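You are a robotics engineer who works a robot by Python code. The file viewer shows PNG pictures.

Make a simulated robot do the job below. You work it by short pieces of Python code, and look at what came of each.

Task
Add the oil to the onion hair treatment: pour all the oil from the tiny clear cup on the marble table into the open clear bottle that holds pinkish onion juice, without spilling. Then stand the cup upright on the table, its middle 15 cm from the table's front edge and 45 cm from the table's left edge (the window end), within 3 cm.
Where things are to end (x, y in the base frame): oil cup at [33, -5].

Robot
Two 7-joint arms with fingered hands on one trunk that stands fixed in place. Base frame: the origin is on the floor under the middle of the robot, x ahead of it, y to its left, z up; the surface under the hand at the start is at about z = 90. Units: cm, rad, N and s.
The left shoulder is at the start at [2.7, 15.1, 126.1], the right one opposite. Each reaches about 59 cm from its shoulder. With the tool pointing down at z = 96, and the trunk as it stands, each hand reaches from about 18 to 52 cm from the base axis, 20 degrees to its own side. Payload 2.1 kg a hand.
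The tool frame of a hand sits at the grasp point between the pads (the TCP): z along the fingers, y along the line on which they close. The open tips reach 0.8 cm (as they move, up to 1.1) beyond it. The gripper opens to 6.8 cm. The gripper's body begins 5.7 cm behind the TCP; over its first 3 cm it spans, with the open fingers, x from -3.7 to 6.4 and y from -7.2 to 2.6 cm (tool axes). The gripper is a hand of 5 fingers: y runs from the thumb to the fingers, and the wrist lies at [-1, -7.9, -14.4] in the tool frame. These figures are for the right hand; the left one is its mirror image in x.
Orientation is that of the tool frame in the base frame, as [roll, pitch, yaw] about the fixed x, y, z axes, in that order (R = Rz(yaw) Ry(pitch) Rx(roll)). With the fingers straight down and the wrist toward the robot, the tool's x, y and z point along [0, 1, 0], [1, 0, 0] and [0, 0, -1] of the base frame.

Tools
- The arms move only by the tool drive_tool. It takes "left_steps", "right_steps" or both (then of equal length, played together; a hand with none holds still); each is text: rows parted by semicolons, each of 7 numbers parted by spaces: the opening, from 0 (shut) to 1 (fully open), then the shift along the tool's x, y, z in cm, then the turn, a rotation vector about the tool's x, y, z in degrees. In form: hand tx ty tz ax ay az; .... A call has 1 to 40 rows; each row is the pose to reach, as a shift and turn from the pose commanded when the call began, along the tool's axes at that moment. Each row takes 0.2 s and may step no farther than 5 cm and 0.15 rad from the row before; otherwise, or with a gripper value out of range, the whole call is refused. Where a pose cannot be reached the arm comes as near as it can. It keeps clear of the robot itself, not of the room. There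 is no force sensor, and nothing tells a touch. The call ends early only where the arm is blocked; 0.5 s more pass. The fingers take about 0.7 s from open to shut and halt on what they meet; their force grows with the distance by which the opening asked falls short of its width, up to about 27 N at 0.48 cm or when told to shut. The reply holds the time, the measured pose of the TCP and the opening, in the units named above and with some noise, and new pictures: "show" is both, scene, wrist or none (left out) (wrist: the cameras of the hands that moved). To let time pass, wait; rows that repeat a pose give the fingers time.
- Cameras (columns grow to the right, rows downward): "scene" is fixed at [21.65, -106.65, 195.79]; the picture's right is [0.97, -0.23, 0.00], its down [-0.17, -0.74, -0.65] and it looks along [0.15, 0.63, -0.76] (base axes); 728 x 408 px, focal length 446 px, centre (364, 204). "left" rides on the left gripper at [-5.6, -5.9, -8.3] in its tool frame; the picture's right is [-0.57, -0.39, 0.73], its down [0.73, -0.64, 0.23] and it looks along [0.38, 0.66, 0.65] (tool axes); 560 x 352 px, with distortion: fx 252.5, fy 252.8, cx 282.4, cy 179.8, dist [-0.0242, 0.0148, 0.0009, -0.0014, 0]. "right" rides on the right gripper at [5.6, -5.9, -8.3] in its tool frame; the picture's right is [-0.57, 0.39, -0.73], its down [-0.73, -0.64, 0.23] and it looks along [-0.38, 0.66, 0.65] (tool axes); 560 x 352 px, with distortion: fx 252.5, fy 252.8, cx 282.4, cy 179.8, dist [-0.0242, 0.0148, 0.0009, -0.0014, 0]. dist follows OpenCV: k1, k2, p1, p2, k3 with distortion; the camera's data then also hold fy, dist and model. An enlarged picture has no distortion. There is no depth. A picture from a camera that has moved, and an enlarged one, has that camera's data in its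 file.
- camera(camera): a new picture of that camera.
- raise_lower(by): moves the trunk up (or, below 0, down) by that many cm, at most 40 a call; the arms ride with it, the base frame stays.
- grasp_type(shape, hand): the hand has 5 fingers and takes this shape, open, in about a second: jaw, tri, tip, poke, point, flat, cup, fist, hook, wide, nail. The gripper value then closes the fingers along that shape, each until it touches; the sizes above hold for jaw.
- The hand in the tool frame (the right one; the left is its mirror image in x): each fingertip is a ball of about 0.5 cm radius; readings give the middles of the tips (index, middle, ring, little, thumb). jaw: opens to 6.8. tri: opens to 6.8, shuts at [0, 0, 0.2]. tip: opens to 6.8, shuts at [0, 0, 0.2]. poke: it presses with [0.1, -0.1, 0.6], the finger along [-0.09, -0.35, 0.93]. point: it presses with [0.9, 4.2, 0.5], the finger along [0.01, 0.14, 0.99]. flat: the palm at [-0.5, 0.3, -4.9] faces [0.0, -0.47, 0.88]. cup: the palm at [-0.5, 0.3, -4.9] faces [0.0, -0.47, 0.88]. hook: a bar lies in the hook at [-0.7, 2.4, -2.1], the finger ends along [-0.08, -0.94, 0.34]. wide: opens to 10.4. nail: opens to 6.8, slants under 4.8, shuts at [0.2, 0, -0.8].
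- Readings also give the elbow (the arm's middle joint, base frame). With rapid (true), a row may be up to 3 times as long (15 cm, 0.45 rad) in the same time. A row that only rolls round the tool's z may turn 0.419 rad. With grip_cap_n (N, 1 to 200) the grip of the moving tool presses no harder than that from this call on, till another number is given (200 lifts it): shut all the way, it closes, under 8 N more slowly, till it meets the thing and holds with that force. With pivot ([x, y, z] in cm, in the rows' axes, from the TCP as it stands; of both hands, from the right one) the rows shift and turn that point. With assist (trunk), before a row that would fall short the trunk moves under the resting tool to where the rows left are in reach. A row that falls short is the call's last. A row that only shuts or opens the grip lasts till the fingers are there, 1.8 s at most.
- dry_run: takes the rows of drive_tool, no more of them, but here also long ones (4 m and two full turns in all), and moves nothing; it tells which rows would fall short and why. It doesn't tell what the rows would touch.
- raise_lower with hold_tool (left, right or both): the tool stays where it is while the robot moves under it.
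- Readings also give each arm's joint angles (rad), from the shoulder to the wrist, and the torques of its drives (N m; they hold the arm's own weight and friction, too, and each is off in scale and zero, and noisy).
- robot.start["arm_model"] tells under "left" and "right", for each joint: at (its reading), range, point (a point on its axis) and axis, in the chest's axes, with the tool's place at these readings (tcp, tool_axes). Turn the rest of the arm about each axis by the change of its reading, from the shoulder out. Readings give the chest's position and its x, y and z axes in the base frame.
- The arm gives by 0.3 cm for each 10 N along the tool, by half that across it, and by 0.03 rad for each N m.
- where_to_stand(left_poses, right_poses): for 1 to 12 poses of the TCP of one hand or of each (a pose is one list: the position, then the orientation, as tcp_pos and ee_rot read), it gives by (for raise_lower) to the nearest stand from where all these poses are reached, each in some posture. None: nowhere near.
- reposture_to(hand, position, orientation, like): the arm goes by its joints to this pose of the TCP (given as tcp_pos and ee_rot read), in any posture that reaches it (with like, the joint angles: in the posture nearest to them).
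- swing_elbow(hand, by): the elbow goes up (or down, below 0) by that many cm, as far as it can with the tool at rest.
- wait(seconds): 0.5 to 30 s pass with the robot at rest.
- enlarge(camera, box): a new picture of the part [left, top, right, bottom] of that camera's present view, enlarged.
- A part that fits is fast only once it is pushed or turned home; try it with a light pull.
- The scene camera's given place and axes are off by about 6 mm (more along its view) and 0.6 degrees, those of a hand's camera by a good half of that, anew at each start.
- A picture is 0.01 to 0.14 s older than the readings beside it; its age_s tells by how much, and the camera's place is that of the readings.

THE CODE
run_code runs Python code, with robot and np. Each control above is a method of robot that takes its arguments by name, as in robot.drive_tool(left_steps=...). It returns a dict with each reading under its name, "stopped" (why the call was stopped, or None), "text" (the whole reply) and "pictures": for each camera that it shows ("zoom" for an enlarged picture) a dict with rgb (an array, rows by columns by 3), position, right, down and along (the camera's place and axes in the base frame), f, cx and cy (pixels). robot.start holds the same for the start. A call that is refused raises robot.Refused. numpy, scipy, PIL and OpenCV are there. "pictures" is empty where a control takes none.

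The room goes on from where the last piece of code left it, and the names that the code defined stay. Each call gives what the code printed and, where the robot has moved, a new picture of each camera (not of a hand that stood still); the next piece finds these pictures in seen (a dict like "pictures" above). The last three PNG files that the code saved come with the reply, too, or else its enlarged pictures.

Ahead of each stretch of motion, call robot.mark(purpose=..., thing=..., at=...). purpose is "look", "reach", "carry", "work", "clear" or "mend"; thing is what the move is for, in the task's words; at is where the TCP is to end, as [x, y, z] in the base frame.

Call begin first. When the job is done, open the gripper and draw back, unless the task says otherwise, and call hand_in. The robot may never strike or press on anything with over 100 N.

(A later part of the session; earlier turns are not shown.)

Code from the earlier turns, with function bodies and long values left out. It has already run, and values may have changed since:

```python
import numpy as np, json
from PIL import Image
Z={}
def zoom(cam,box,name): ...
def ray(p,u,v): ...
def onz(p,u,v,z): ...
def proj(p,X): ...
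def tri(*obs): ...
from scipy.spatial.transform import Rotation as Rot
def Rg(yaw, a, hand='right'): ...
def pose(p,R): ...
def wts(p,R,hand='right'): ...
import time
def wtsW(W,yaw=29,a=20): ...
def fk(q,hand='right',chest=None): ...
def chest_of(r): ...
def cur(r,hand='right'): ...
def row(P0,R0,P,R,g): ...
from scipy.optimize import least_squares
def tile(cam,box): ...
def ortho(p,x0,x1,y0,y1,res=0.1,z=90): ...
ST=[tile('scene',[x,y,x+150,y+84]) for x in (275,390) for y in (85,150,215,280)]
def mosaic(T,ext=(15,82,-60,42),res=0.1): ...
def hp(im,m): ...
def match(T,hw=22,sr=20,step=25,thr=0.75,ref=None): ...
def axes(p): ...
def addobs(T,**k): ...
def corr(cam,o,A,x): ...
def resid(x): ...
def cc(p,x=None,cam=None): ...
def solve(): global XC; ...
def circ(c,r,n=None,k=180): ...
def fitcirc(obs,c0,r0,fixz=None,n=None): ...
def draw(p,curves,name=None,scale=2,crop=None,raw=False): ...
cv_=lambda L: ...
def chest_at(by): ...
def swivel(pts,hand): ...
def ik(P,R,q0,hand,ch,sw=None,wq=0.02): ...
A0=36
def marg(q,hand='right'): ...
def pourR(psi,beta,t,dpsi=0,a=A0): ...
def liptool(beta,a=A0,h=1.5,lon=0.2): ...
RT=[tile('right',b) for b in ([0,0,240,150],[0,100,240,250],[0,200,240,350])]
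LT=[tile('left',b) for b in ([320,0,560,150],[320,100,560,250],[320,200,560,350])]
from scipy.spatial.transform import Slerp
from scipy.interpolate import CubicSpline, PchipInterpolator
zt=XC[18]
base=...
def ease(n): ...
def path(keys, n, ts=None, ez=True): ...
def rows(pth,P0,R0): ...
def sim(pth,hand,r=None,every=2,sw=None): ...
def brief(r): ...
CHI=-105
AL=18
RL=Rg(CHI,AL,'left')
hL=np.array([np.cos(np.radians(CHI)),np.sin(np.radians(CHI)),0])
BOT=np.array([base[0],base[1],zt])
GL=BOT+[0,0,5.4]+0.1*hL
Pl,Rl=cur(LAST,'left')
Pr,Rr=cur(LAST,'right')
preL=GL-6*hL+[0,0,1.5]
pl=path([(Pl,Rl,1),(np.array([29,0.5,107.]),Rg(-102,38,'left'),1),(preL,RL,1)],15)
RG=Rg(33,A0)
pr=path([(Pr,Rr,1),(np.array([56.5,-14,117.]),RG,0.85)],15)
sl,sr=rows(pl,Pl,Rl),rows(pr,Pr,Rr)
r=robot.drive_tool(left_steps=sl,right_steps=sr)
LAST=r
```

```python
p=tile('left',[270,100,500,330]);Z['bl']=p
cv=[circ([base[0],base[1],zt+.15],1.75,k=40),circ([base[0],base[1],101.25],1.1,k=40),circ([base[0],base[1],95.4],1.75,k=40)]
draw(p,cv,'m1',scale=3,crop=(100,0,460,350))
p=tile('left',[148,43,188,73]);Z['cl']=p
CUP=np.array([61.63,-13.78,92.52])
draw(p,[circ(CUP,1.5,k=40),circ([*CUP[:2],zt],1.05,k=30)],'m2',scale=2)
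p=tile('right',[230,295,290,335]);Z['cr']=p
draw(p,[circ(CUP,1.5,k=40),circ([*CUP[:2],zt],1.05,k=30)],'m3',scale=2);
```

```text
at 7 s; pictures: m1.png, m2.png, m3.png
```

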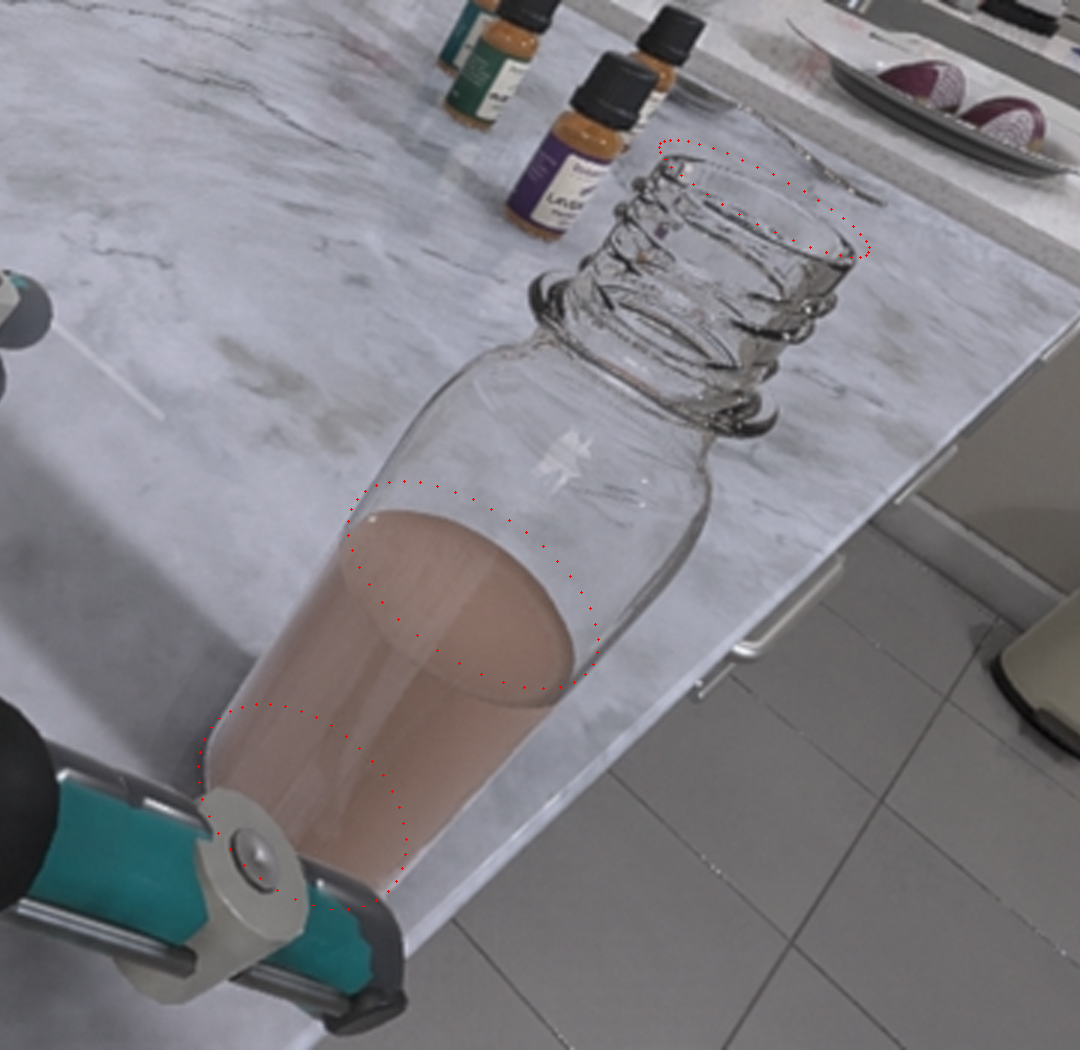

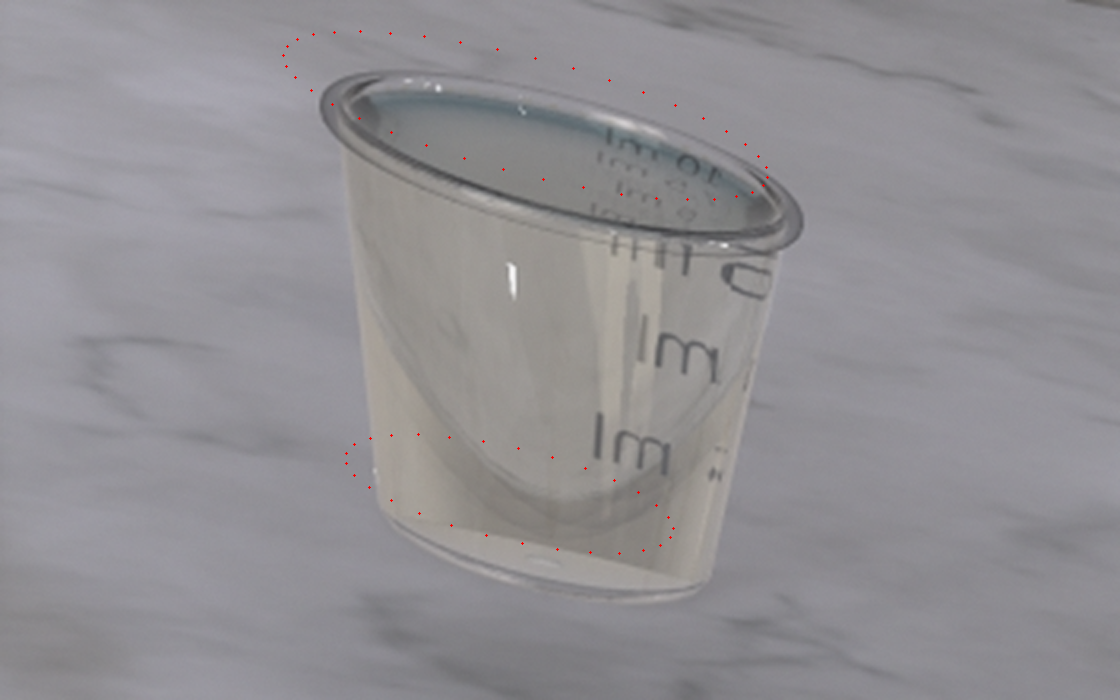

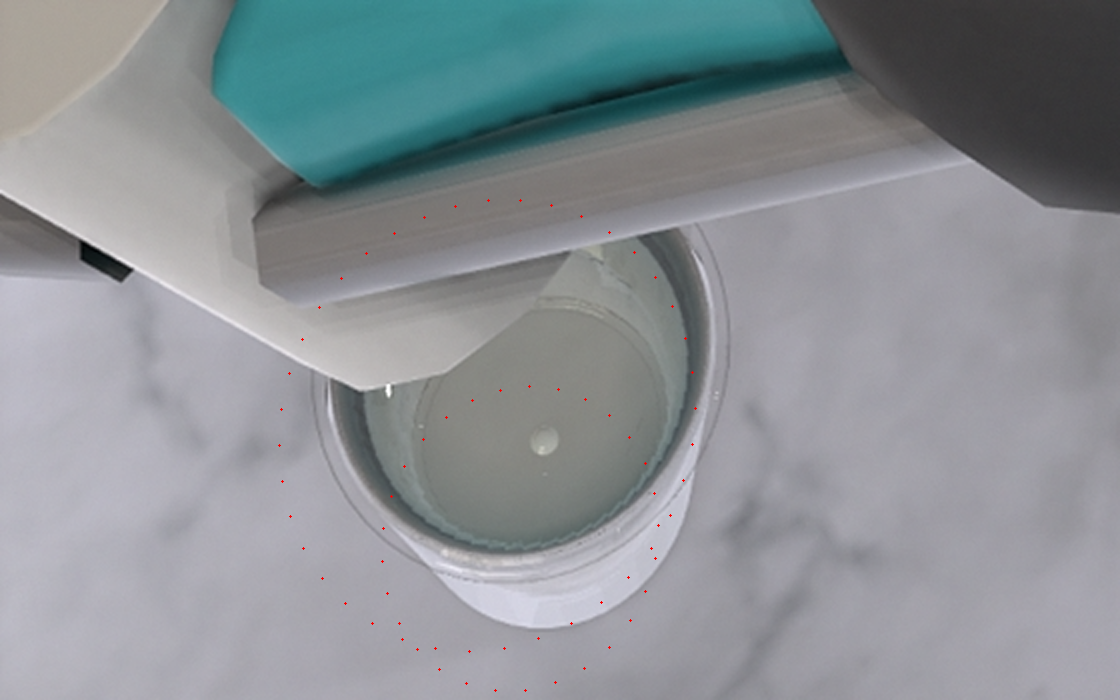

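```python
RT=[tile('right',b) for b in ([100,200,340,350],[300,90,560,252])]
LT=[tile('left',b) for b in ([0,30,240,180],[160,50,400,200],[240,120,480,270])]
addobs(RT,thr=0.7,step=15);addobs(LT,thr=0.7,step=20);solve()
Image.fromarray(np.hstack([mosaic(T)[0][::-1] for T in (ST,RT,LT)])).save('m.png')
print(Z['cr']['position'],cur(LAST)[0]+cur(LAST)[1]@[5.6,-5.9,-8.3])
print(robot.camera(camera='scene')['text'])
```

```text
right 46
left 399
scene [-0.31  0.2  -0.38 -0.17  0.08 -0.22] right [ 0.3   0.23 -0.35  0.1   0.14  0.19] left [ 0.23  0.13 -0.13  0.03  0.04  0.36] zt 90.02424363556487 
sd [0.13 0.07 0.21 0.02 0.05 0.06 0.06 0.07 0.07 0.08 0.08 0.08 0.06 0.08 0.06 0.07 0.08 0.08 0.09] rms 0.3826032859375636
[[ 0.02  0.01 -0.05  0.04 -0.   -0.04]
 [-0.01 -0.02 -0.02 -0.01 -0.04 -0.07]
 [ 0.   -0.03  0.05 -0.03 -0.12  0.05]
 [ 0.02  0.04  0.01  0.06  0.03  0.01]
 [-0.02  0.02  0.02  0.06  0.02  0.04]
 [-0.02  0.    0.02  0.    0.02 -0.04]]
[ 50.24 -10.96 126.46] [ 50.16 -10.8  126.51]
taken
at 7 s; pictures: none, as the robot has not moved
```

```python
zt=XC[18]
h2=lambda L,s=2,o=(0,0):[(o[0]+(u+.5)/s-.5,o[1]+(v+.5)/s-.5) for u,v in L]
cupobs=[(Z['c'],[(323,175),(398,178),(360,151),(360,203)]),(Z['d'],[(223,146),(352,183),(268,106),(306,222),(236,190),(330,132)]),(Z['e'],[(187,182),(366,124),(307,82),(246,224),(220,115),(335,190)]),
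 (Z['cl'],h2([(320,103),(803,222),(385,69),(735,254),(560,90),(540,220)])),(Z['cr'],h2([(312,390),(731,340),(510,582),(700,228),(370,528),(690,480)]))]
v,e=fitcirc(cupobs,[61.7,-13.9,92.7],1.5);print('cup',v,e);CUP=v[:3]
botobs=[(Z['b'],cv_([(167,150),(389,128),(275,59),(270,212),(195,88),(360,80),(360,178)])),(Z['bl'],h2([(663,163),(856,262),(690,155),(770,183),(750,232)],3,(100,0)))]
m,e=fitcirc(botobs,[20.6,-10.9,101.2],1.1);print('mouth',m,e)
base,e=fitcirc([(Z['b'],cv_([(390,994),(572,860),(247,915),(300,972),(480,975),(548,920)]))],[20.9,-10.2,zt],1.7,fixz=zt+.15);print('bottle',base)
cv=[circ(CUP,1.5,k=40),circ([*CUP[:2],zt],1.05,k=30)]
Image.fromarray(np.hstack([draw(Z['cl'],cv,scale=1),draw(Z['cr'],cv,scale=1)])).save('m2.png')
draw(Z['bl'],[circ([m[0],m[1],zt+.15],1.75,k=40),circ(m[:3],m[3],k=40),circ([m[0],m[1],95.4],1.75,k=40)],'m1',scale=2,crop=(100,0,460,350));
```

```text
cup [ 61.55 -14.11  92.59   1.51] 0.13182786420877377
mouth [ 20.61 -11.23 101.35   1.08] 0.03208500879441403
bottle [ 20.58 -11.16  90.02   1.75]
at 7 s; pictures: m2.png, m1.png
```

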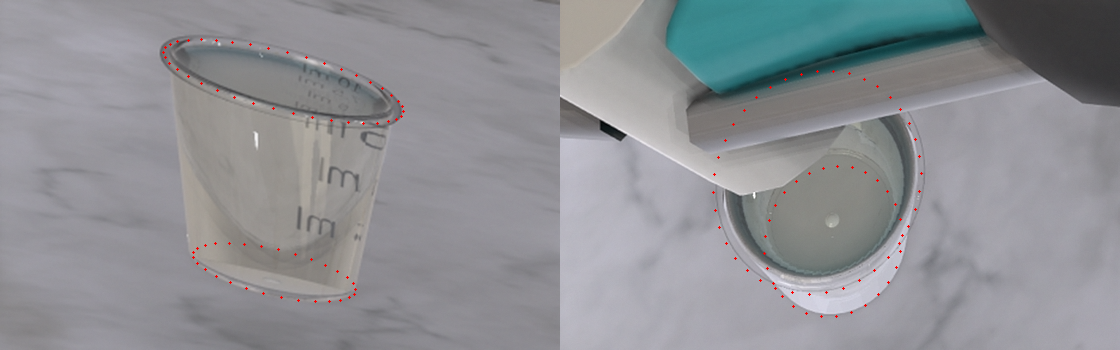

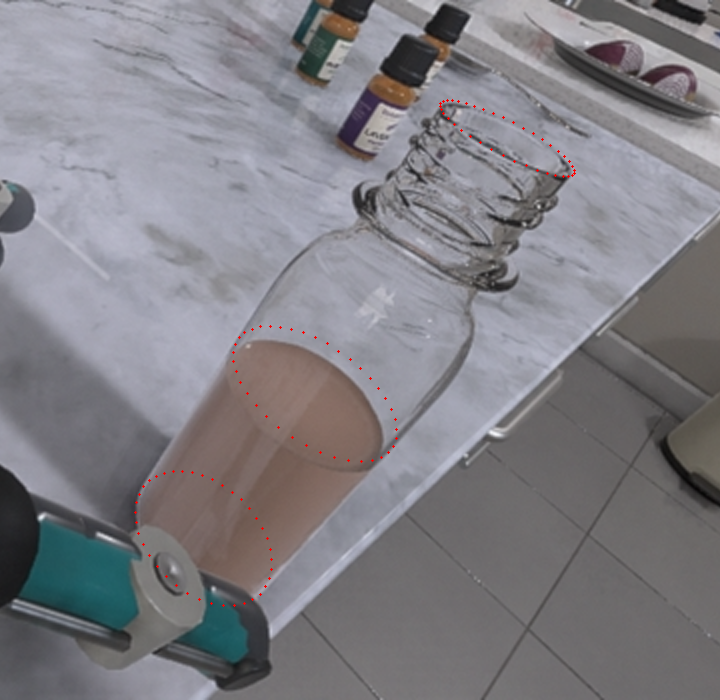

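```python
BOT=np.array([20.6,-11.2,zt])
GL=BOT+[0,0,5.6]-0.05*hL
Pl,Rl=cur(LAST,'left')
pl=path([(Pl,Rl,1),(GL,RL,0.78)],7)
robot.mark(purpose='reach',thing='bottle of onion juice',at=[float(v) for v in GL])
r=robot.drive_tool(left_steps=rows(pl,Pl,Rl));LAST=r;brief(r);print(GL,r['left_fingertips'])
P,R=cur(r,'left');print('bottle axis at TCP height, tool frame',R.T@(np.array([*BOT[:2],P[2]])-P))
```

```text
rows 7 max step 1.23 cm 0.000 rad
t 8.4 stopped None
left [ 20.52 -11.28  95.67] rot [-3.14, 1.256, 1.31] w 5.41 q [-0.007, 0.314, -0.846, 2.114, 0.613, -0.562, 0.929] el [3.67, 20.13, 96.72]
right [ 56.26 -13.93 117.11] rot [3.134, -0.942, 0.587] w 5.72 q [1.58, 0.436, -1.094, 1.077, 0.569, -1.126, 1.936] el [24.11, -22.1, 117.92]
chest [1.66, -0.01, 118.17] [0.0599, -0.0005, 0.9982]
["left joints allow a turn about the tool's z of: [4.538, -0.349]"]
[ 20.61 -11.15  95.62] [[-0.36, 3.13, 0.33], [0.62, 3.12, 0.28], [1.82, 3.2, -0.01], [2.86, 3.19, -0.94], [-0.08, -3.1, 0.19]]
bottle axis at TCP height, tool frame [ 0.03  0.06 -0.09]
at 8 s; pictures: scene, left
```

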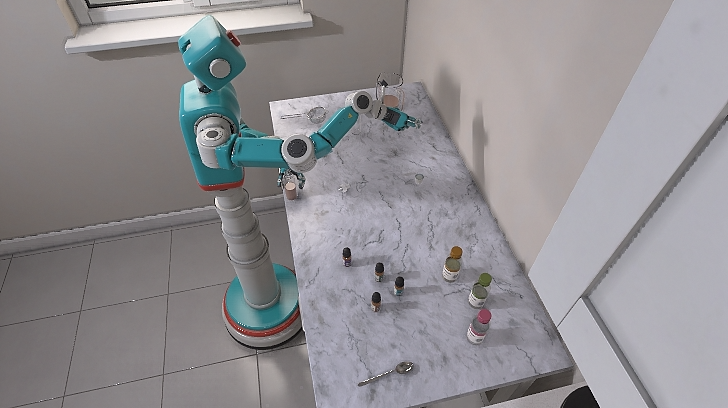

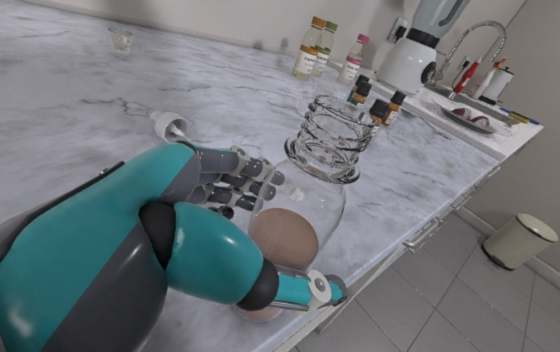

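```python
Z['bl0']=tile('left',[200,70,440,330]);Z['bs0']=tile('scene',[260,155,330,210])
r=robot.drive_tool(left_steps='0 0 0 0 0 0 0',grip_cap_n=7.5);LAST=r;brief(r);print(r['left_fingertips'])
Z['bl1']=tile('left',[200,70,440,330]);Z['bs1']=tile('scene',[260,155,330,210])
cv=[circ([*BOT[:2],zt+.15],1.75,k=40),circ([*BOT[:2],101.35],1.08,k=40)]
Image.fromarray(np.vstack([np.hstack([draw(Z[k],cv,scale=2,crop=(130,0,430,350)) for k in('bl0','bl1')]),np.hstack([draw(Z[k],cv,scale=2,crop=(180,50,480,350)) for k in('bs0','bs1')])])).save('m1.png')
```

```text
t 9.9 stopped None
left [ 20.54 -11.3   95.68] rot [3.138, 1.256, 1.305] w 3.12 q [-0.005, 0.314, -0.846, 2.114, 0.611, -0.562, 0.929] el [3.67, 20.13, 96.72]
right [ 56.26 -13.93 117.11] rot [3.134, -0.942, 0.587] w 5.72 q [1.58, 0.436, -1.094, 1.079, 0.569, -1.126, 1.936] el [24.11, -22.1, 117.92]
chest [1.67, -0.01, 118.17] [0.06, -0.0005, 0.9982]
["left joints allow a turn about the tool's z of: [4.538, -0.349]"]
[[-0.33, 1.5, 0.33], [0.68, 1.92, 0.26], [1.77, 1.87, 0.02], [2.89, 1.15, -0.79], [-0.04, -2.62, 0.22]]
at 10 s; pictures: scene, left, m1.png
```

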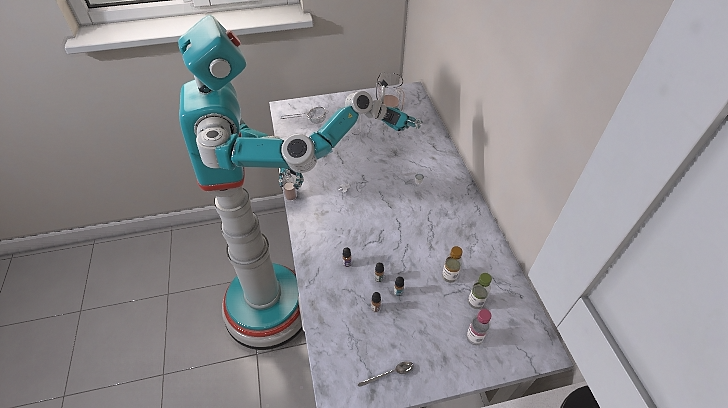

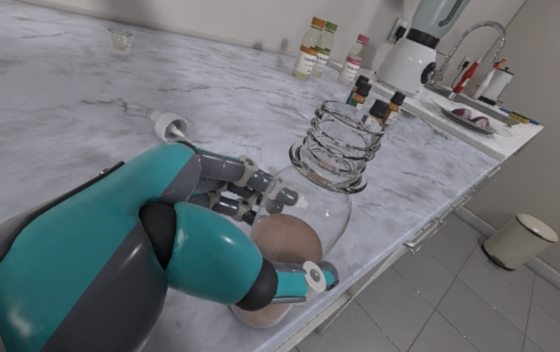

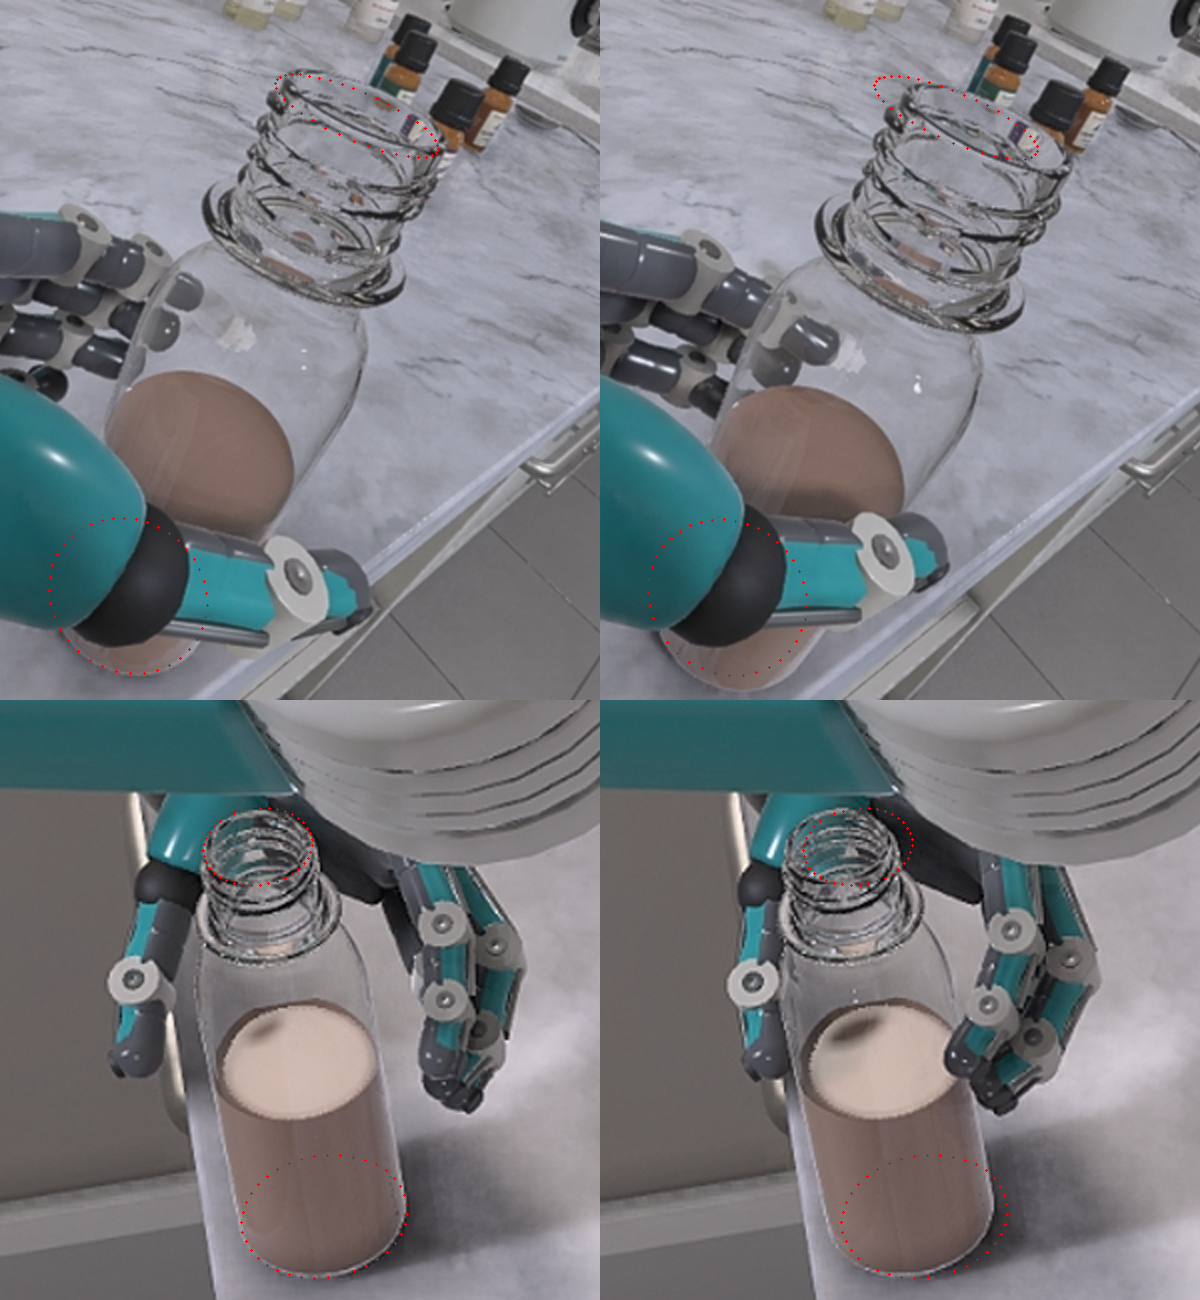

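```python
Pl,Rl=cur(LAST,'left'); GLm=(Pl.copy(),Rl.copy())
pl=path([(Pl,Rl,0),(Pl+[0.5,0.8,3.5],Rl,0),(np.array([27,-2,109.]),Rl,0),(np.array([38,3,135.]),Rl,0)],18)
sim(pl,'left');sl=rows(pl,Pl,Rl);print(robot.dry_run(left_steps=sl)['text'])
p=zoom('scene',[265,85,345,135],'st');p['cam']='scene'
```

```text
1 [ 20.88 -10.75  98.39] q [ 0.03  0.3  -0.8   2.2   0.6  -0.68  0.99] e 0.00 el [ 4.33 19.92 96.63] wr [ 16.85   4.81 101.89] sw -75
3 [ 22.07  -8.79 101.85] q [ 0.1   0.34 -0.71  2.33  0.67 -0.83  1.08] e 0.00 el [ 6.01 20.87 97.02] wr [ 18.04   6.76 105.35] sw -70
5 [ 24.73  -4.6  105.61] q [ 0.25  0.47 -0.54  2.39  0.93 -0.91  1.14] e 0.00 el [ 9.04 24.01 98.8 ] wr [ 20.7   10.95 109.11] sw -58
7 [ 27.74  -1.48 110.43] q [ 0.46  0.55 -0.39  2.34  1.18 -1.01  1.19] e 0.00 el [ 12.82  25.78 101.39] wr [ 23.71  14.08 113.94] sw -53
9 [ 30.54   0.36 116.22] q [ 0.74  0.55 -0.33  2.21  1.36 -1.14  1.25] e 0.00 el [ 17.02  25.99 104.84] wr [ 26.51  15.92 119.73] sw -54
11 [ 33.15   1.77 122.2 ] q [ 1.03  0.52 -0.31  1.99  1.48 -1.26  1.26] e 0.00 el [ 20.48  25.42 109.19] wr [ 29.13  17.33 125.7 ] sw -57
13 [ 35.36   2.6  127.73] q [ 1.29  0.46 -0.33  1.72  1.54 -1.35  1.22] e 0.00 el [ 22.74  24.27 113.86] wr [ 31.34  18.16 131.23] sw -61
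15 [ 37.01   2.94 132.17] q [ 1.51  0.4  -0.36  1.45  1.56 -1.42  1.16] e 0.00 el [ 23.75  22.89 118.11] wr [ 32.98  18.5  135.67] sw -63
17 [ 38.   3. 135.] q [ 1.66  0.35 -0.37  1.24  1.56 -1.45  1.1 ] e 0.00 el [ 23.9   21.77 121.15] wr [ 33.97  18.56 138.5 ] sw -65
rows 18 max step 3.38 cm 0.000 rad
every row is in reach
left fingertips at the last pose, as now bent (base frame): [[39.3, 2.2, 135.4], [39.8, 2.4, 134.3], [40.0, 3.0, 133.4], [39.6, 4.3, 132.7], [35.4, 3.5, 135.0]]
st (408, 728, 3) {'position': array([  21.65, -106.65,  195.79]), 'right': array([ 0.97, -0.23,  0.  ]), 'down': array([-0.17, -0.74, -0.65]), 'along': array([ 0.15,  0.63, -0.76]), 'f': 3639.4, 'cx': 845.4, 'cy': 971.0, 'age_s': 0.111}
at 10 s; pictures: scene, st.png
```

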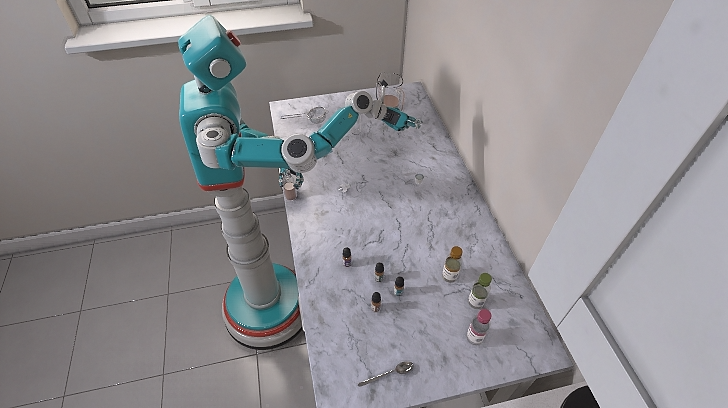

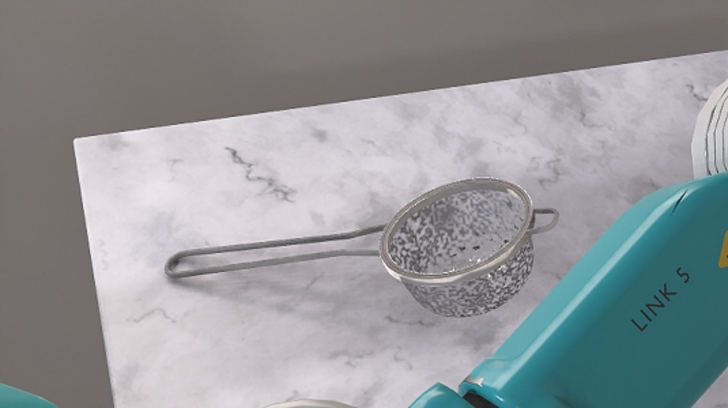

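```python
robot.mark(purpose='carry',thing='bottle of onion juice',at=[38,3,135])
r=robot.drive_tool(left_steps=sl);LAST=r;brief(r);print(r['left_fingertips'])
Z['bl2']=tile('left',[200,70,440,330])
Image.fromarray(np.hstack([draw(Z[k],[],scale=2,crop=(130,0,430,350)) for k in('bl1','bl2')])).save('m1.png')
```

```text
t 14.0 stopped None
left [ 38.26   2.93 135.05] rot [3.138, 1.256, 1.303] w 2.54 q [1.667, 0.363, -0.375, 1.274, 1.569, -1.456, 1.124] el [24.02, 21.71, 120.97]
right [ 56.43 -13.96 117.15] rot [3.134, -0.942, 0.587] w 5.72 q [1.58, 0.443, -1.094, 1.093, 0.567, -1.133, 1.941] el [24.13, -22.32, 118.09]
chest [1.9, -0.02, 117.99] [0.0615, -0.0001, 0.9981]
["left joints allow a turn about the tool's z of: [1.396, -0.873]"]
[[-0.5, 1.4, 0.34], [0.7, 1.67, 0.26], [1.9, 1.75, -0.06], [2.89, 1.15, -0.79], [-0.02, -2.36, 0.25]]
at 14 s; pictures: scene, left, m1.png
```

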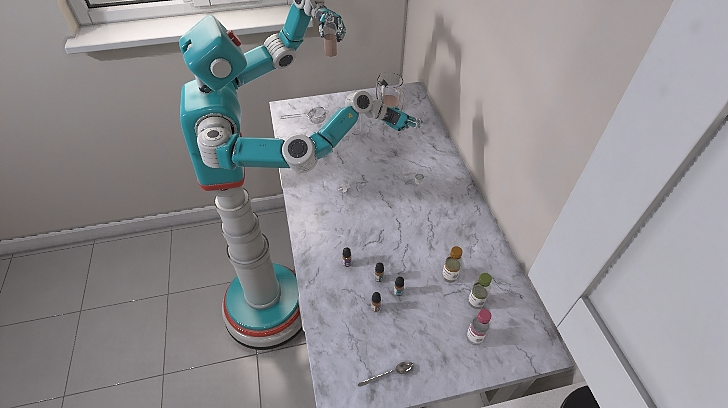

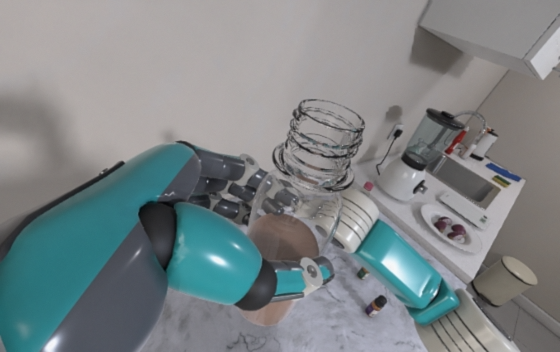

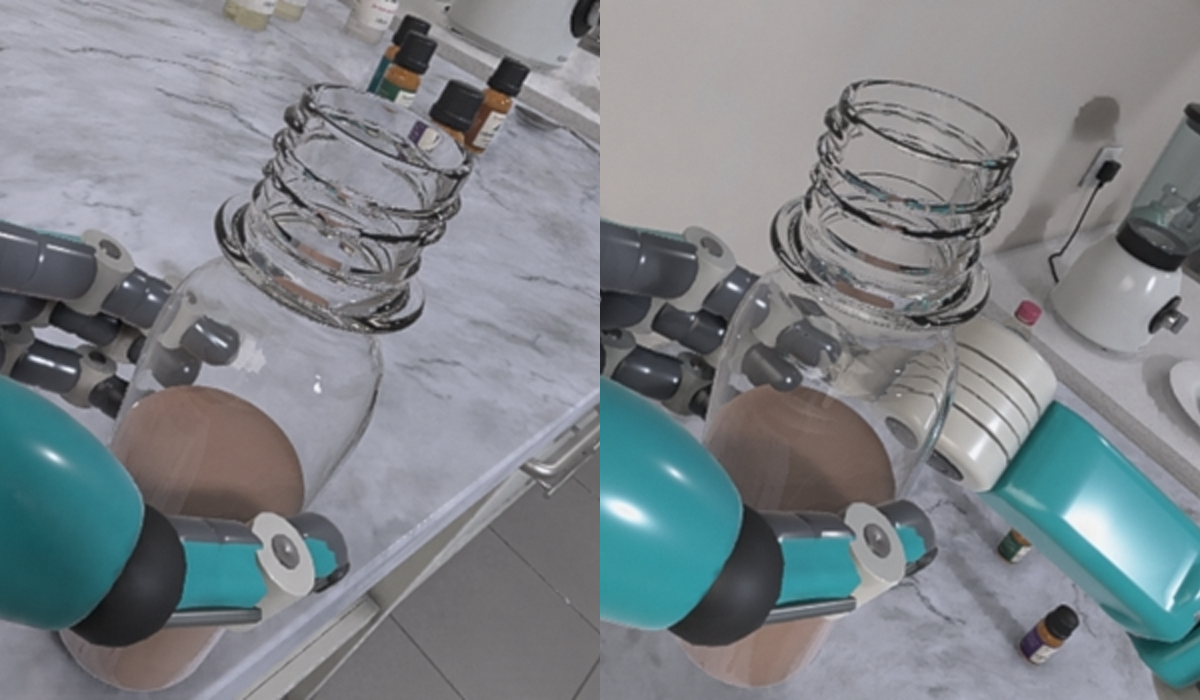

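```python
Z['bs2']=tile('scene',[300,0,375,62])
time.sleep(2.0)
Z['bl3']=tile('left',[200,70,440,330])
r=robot.wait(seconds=0.5);LAST=r;print(r['t'],r['left_fingertips'],r['left_width'])
Image.fromarray(np.hstack([draw(Z[k],[],scale=3,crop=(130,0,430,350)) for k in('bl2','bl3')])).save('m1.png')
draw(Z['bs2'],[],'m2',scale=3,crop=(200,0,520,408));
```

```text
14.5 [[-0.45, 1.52, 0.27], [0.7, 1.67, 0.26], [1.9, 1.75, -0.06], [2.82, 1.14, -0.79], [-0.02, -2.36, 0.25]] 2.54
at 14 s; pictures: scene, m1.png, m2.png
```

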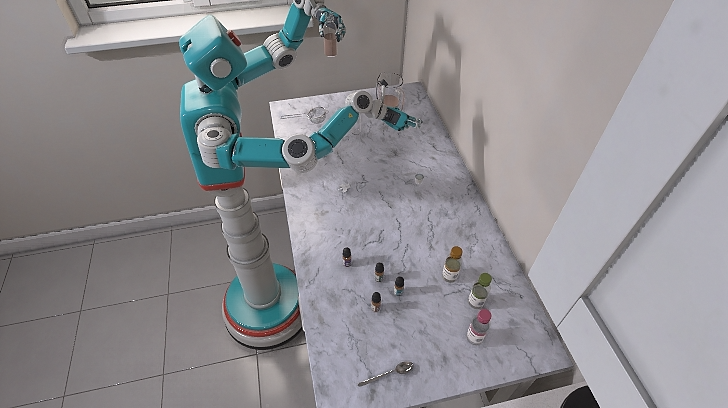

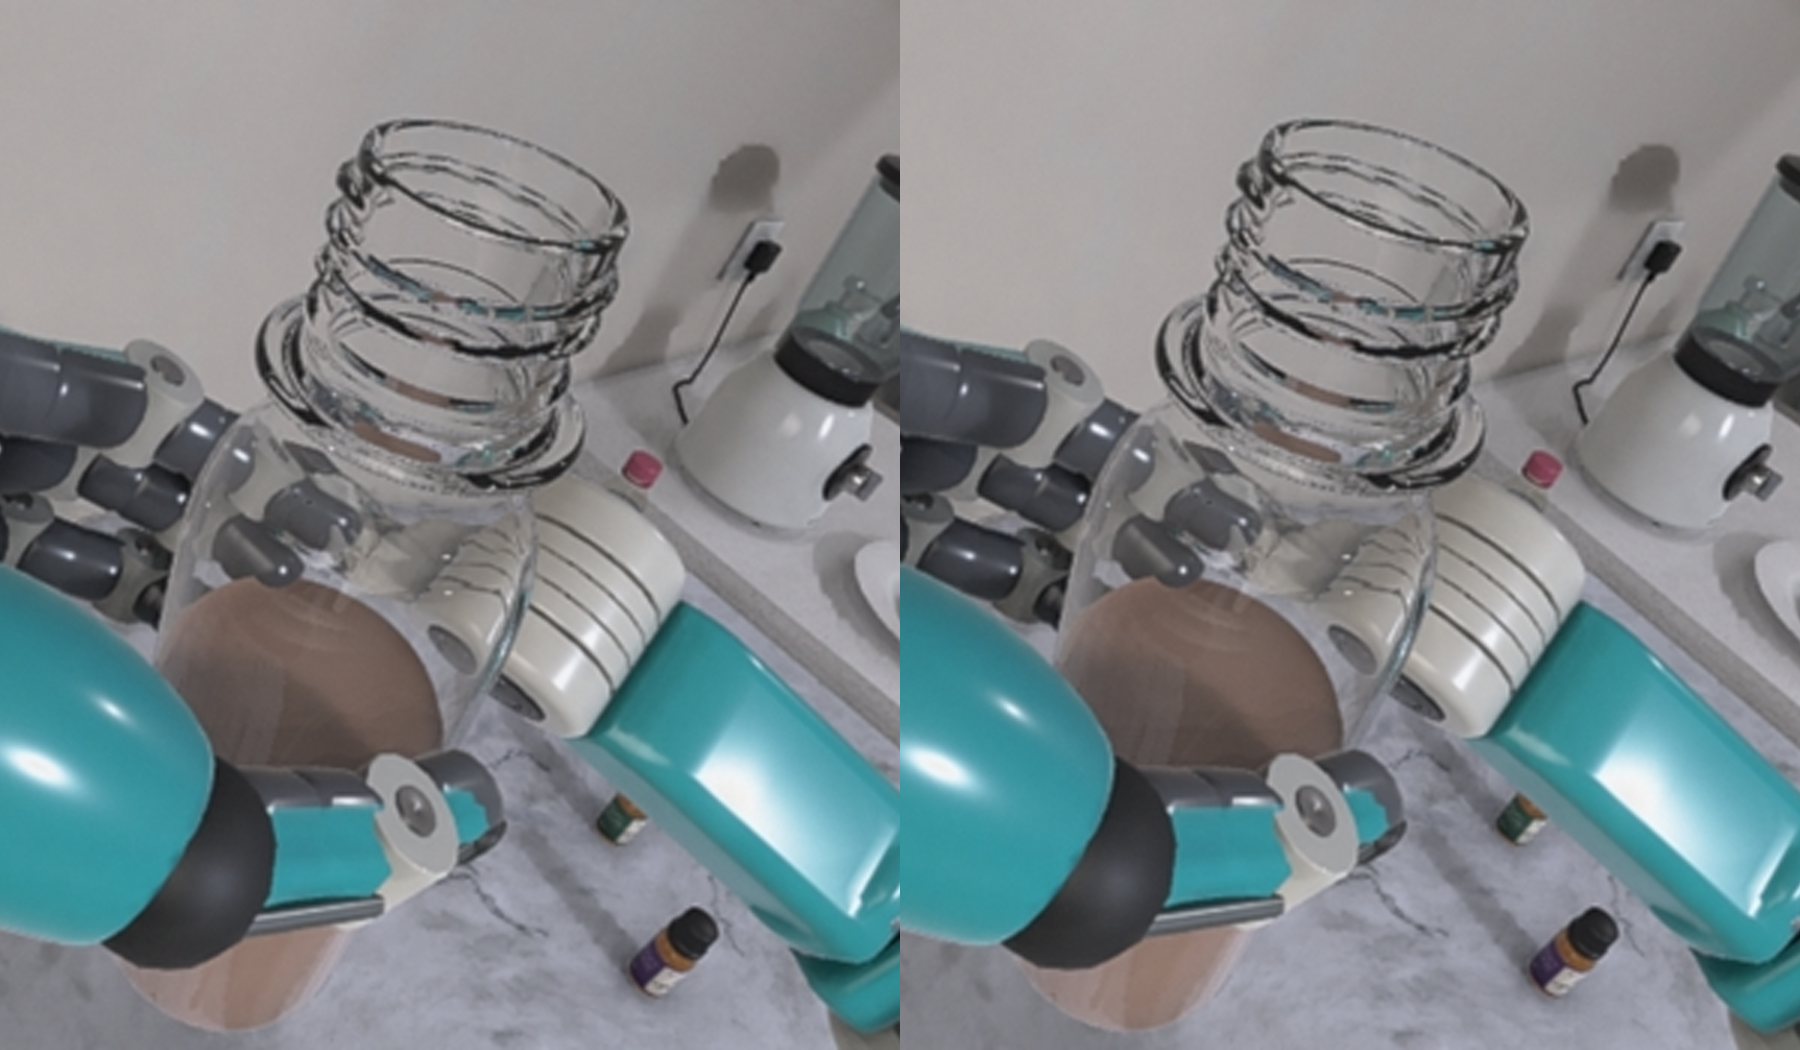

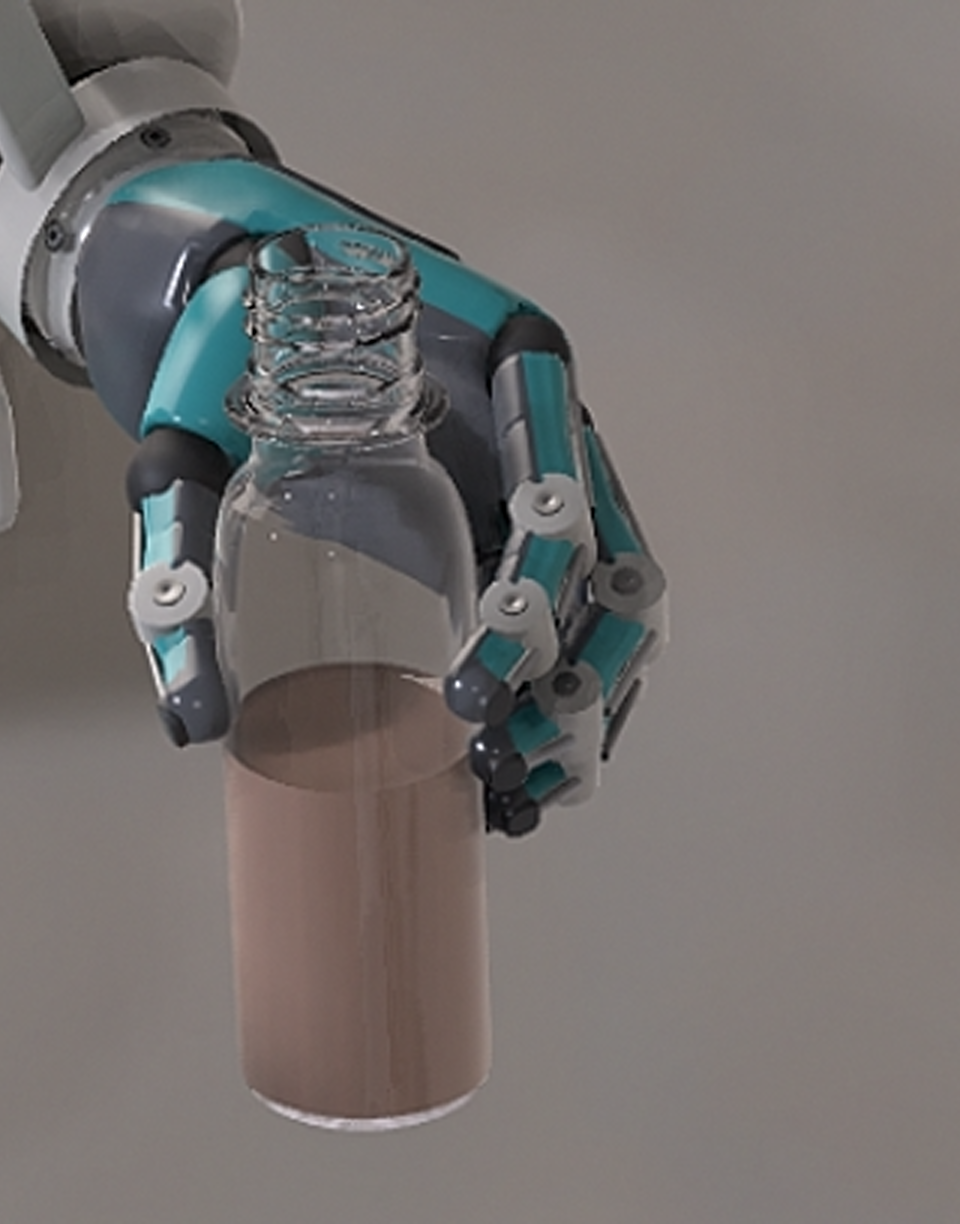

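```python
def fitbody(obs,c0,n0):
    # obs: (picture, depth below top, radius, points); unknown: top centre and axis
    n0=np.array(n0,float)/np.linalg.norm(n0);a=np.cross(n0,[1,0.1,0.05]);a/=np.linalg.norm(a);b=np.cross(n0,a)
    def un(v):
        n=n0+a*(v[3]-1)+b*(v[4]-1);return v[:3],n/np.linalg.norm(n)
    def f(v):
        c,n=un(v);out=[]
        for p,d,rad,pts in obs:
            q=proj(cc(p),circ(c-d*n,rad,n,3000)); sc=np.linalg.norm(c-p['position'])/p['f']
            for u in pts: out.append(np.min(np.linalg.norm(q-u,axis=1))*sc)
        return out
    r=least_squares(f,[*c0,1,1],diff_step=[2e-4,5e-4,1e-4,2e-3,2e-3]) ;c,n=un(r.x);return c,n,float(np.abs(r.fun).max())
Pl,Rl=cur(LAST,'left')
obs=[(Z['bl3'],0,1.08,h2([(360,152),(628,226),(420,120),(520,145),(590,186),(560,249),(440,220)],3,(130,0))),
     (Z['bl3'],11.18,1.72,h2([(235,1030),(160,1005),(300,1003)],3,(130,0))),
     (Z['bs2'],0,1.08,h2([(250,255),(411,250),(330,224),(332,282)],3,(200,0))),
     (Z['bs2'],11.18,1.72,h2([(370,1130),(252,1093),(489,1082),(300,1121),(440,1117)],3,(200,0)))]
c,n,e=fitbody(obs,Pl+[0,1,5.6],[0,0.1,1]);print(c,n,e,np.degrees(np.arccos(n[2])))
MB=(Rl.T@(c-Pl),Rl.T@n);print('mouth in tool',MB)
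def botcurves(c,n): return [circ(c,1.08,n,40),circ(c-11.18*n,1.72,n,40),circ(c-2.25*n,1.47,n,40)]
Image.fromarray(np.hstack([draw(Z['bl3'],botcurves(c,n),scale=2,crop=(130,0,430,350)),draw(Z['bs2'],botcurves(c,n),scale=2,crop=(200,50,520,400))])).save('m1.png')
```

```text
[ 38.13   3.77 140.57] [0.03 0.1  0.99] 0.09138455360608837 5.819637446564909
mouth in tool (array([-5.08, -0.25, -2.41]), array([-0.91,  0.  , -0.4 ]))
at 14 s; pictures: m1.png
```

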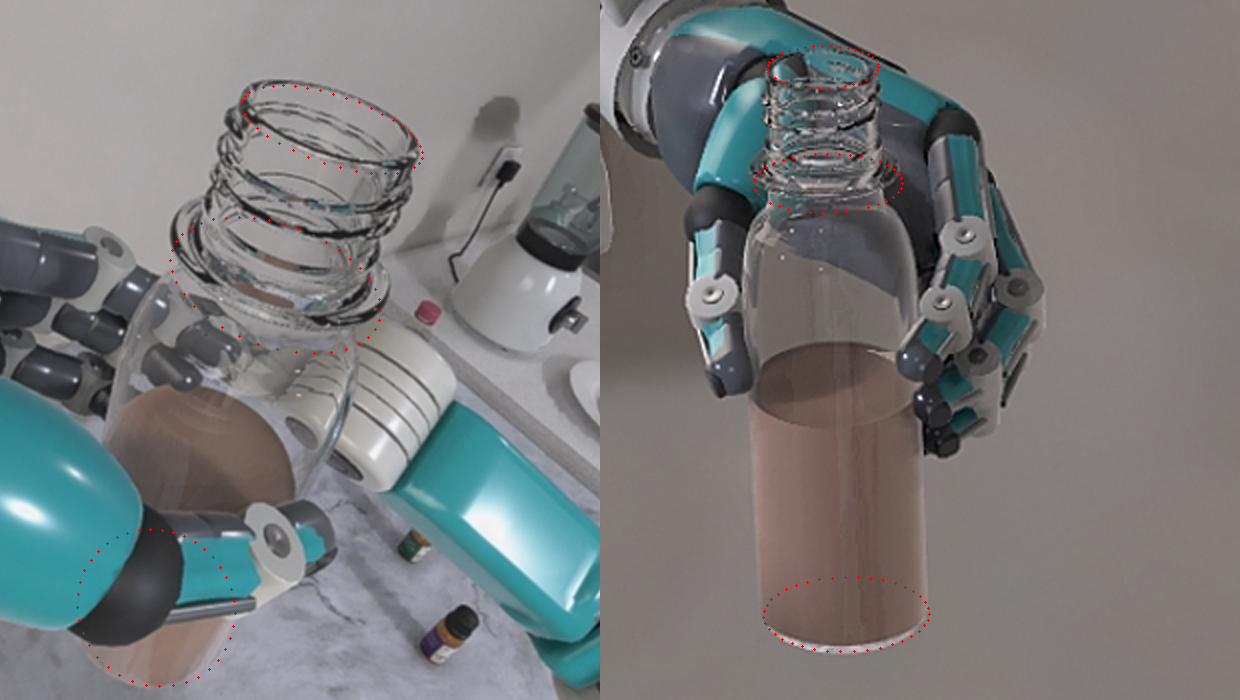

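```python
p=tile('scene',[200,80,440,190])
P,R,pts,axs=fk(LAST['right_joint angles'],'right',chest_of(LAST));print(pts,axs[3],axs[5],P)
cv=[]
for i,L,rad in((3,4.5,3.7),(5,4,3.2)):
    for s_ in(-1,1): cv.append(circ(pts[i]+s_*L*axs[i],rad,axs[i],40))
draw(p,cv+[pts],'m1',scale=2);
```

```text
[[  3.36  -9.01 117.93]
 [  3.36 -14.92 117.93]
 [  9.27 -17.73 117.65]
 [ 24.09 -22.24 118.11]
 [ 30.63 -20.81 119.89]
 [ 41.22 -13.75 124.96]
 [ 46.02 -14.58 122.41]] [-0.15 -0.41  0.9 ] [ 0.2  -0.75  0.63] [ 55.83 -13.74 117.4 ]
at 14 s; pictures: m1.png
```

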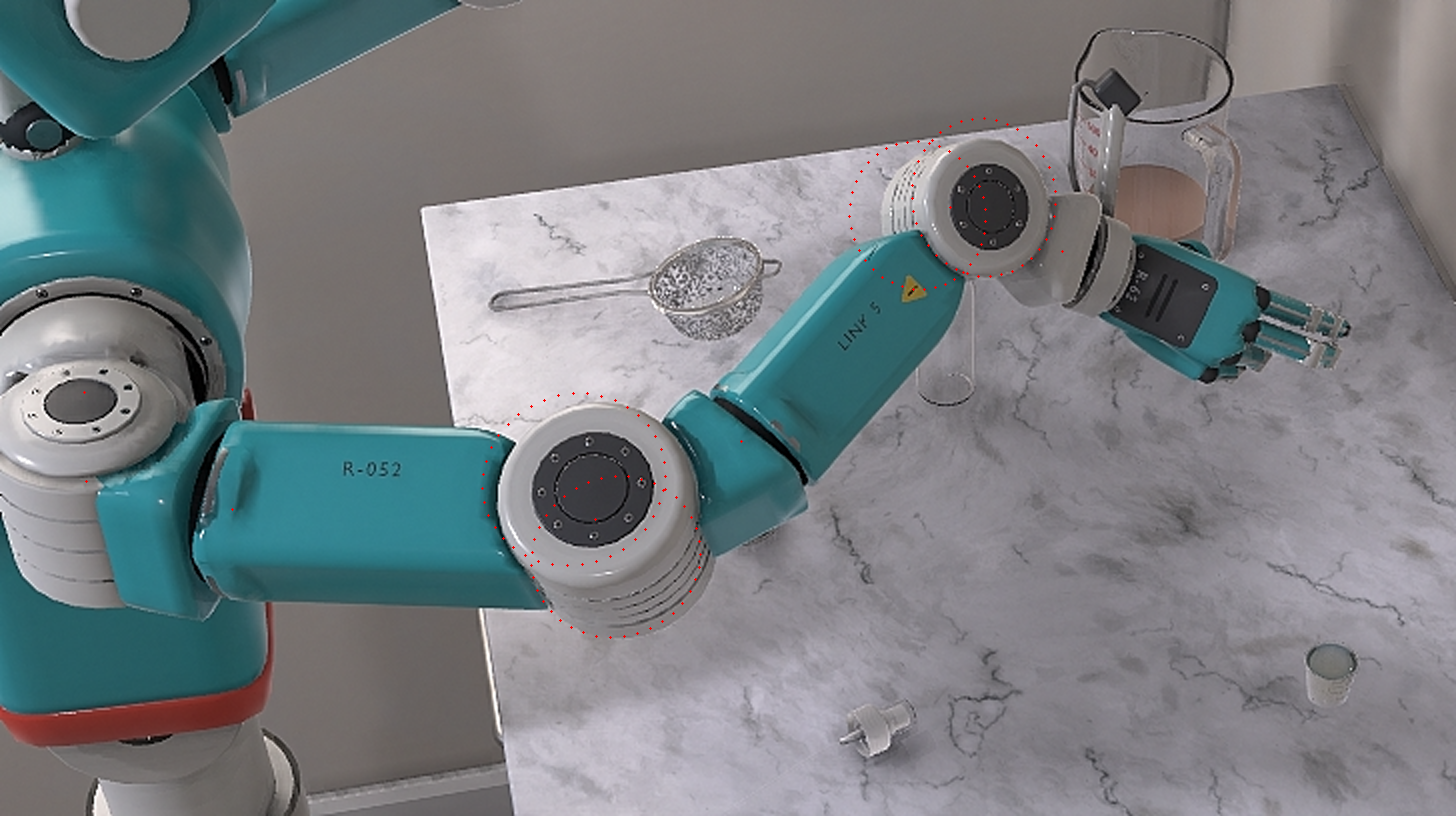

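```python
robot.mark(purpose='reach',thing='oil cup',at=[56.4,-14,98.2])
r=robot.swing_elbow(hand='right',by=4);brief(r)
r=robot.raise_lower(by=-19);LAST=r;brief(r);print(r['left_fingertips'],r['right_fingertips'])
P,R,pts,axs=fk(r['right_joint angles'],'right',chest_of(r));print(pts[[1,3,5]],P,swivel(pts,'right'))
```

```text
t 15.6 stopped None
left [ 38.23   3.   134.94] rot [-3.14, 1.258, 1.31] w 2.5 q [1.545, 0.394, -0.367, 1.388, 1.567, -1.421, 1.129] el [23.5, 22.68, 121.39]
right [ 56.41 -13.9  117.01] rot [3.134, -0.942, 0.587] w 5.72 q [1.59, 0.485, -1.283, 1.114, 0.618, -1.04, 2.07] el [23.55, -23.05, 120.52]
chest [1.81, 0.03, 120.53] [0.0533, 0.0, 0.9986]
t 18.7 stopped the arm was blocked; the commanded pose is now the measured one
left [ 38.22   3.11 116.52] rot [3.138, 1.258, 1.305] w 2.5 q [1.566, 0.365, -0.267, 1.518, 1.504, -1.494, 1.215] el [25.75, 22.37, 101.79]
right [ 56.35 -13.87  98.63] rot [3.134, -0.942, 0.587] w 5.72 q [1.292, 0.3, -0.511, 1.295, 0.173, -1.295, 1.682] el [25.29, -20.35, 95.53]
chest [3.46, 0.03, 102.32] [0.1346, 0.0004, 0.9909]
['stopped: the arm was blocked; the commanded pose is now the measured one']
[[-0.45, 1.52, 0.27], [0.7, 1.67, 0.26], [1.74, 1.72, 0.01], [2.84, 1.18, -0.84], [-0.02, -2.36, 0.25]] [[0.61, 3.32, 0.2], [-0.59, 3.43, 0.19], [-1.67, -0.45, -3.63], [-2.39, -0.56, -4.02], [-0.05, -3.47, 0.21]]
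[[  4.91 -14.88 102.16]
 [ 25.27 -20.15  95.75]
 [ 41.19 -13.75 106.61]] [ 55.8  -13.72  99.04] -56.188116864648315
at 19 s; pictures: scene, right, left
```

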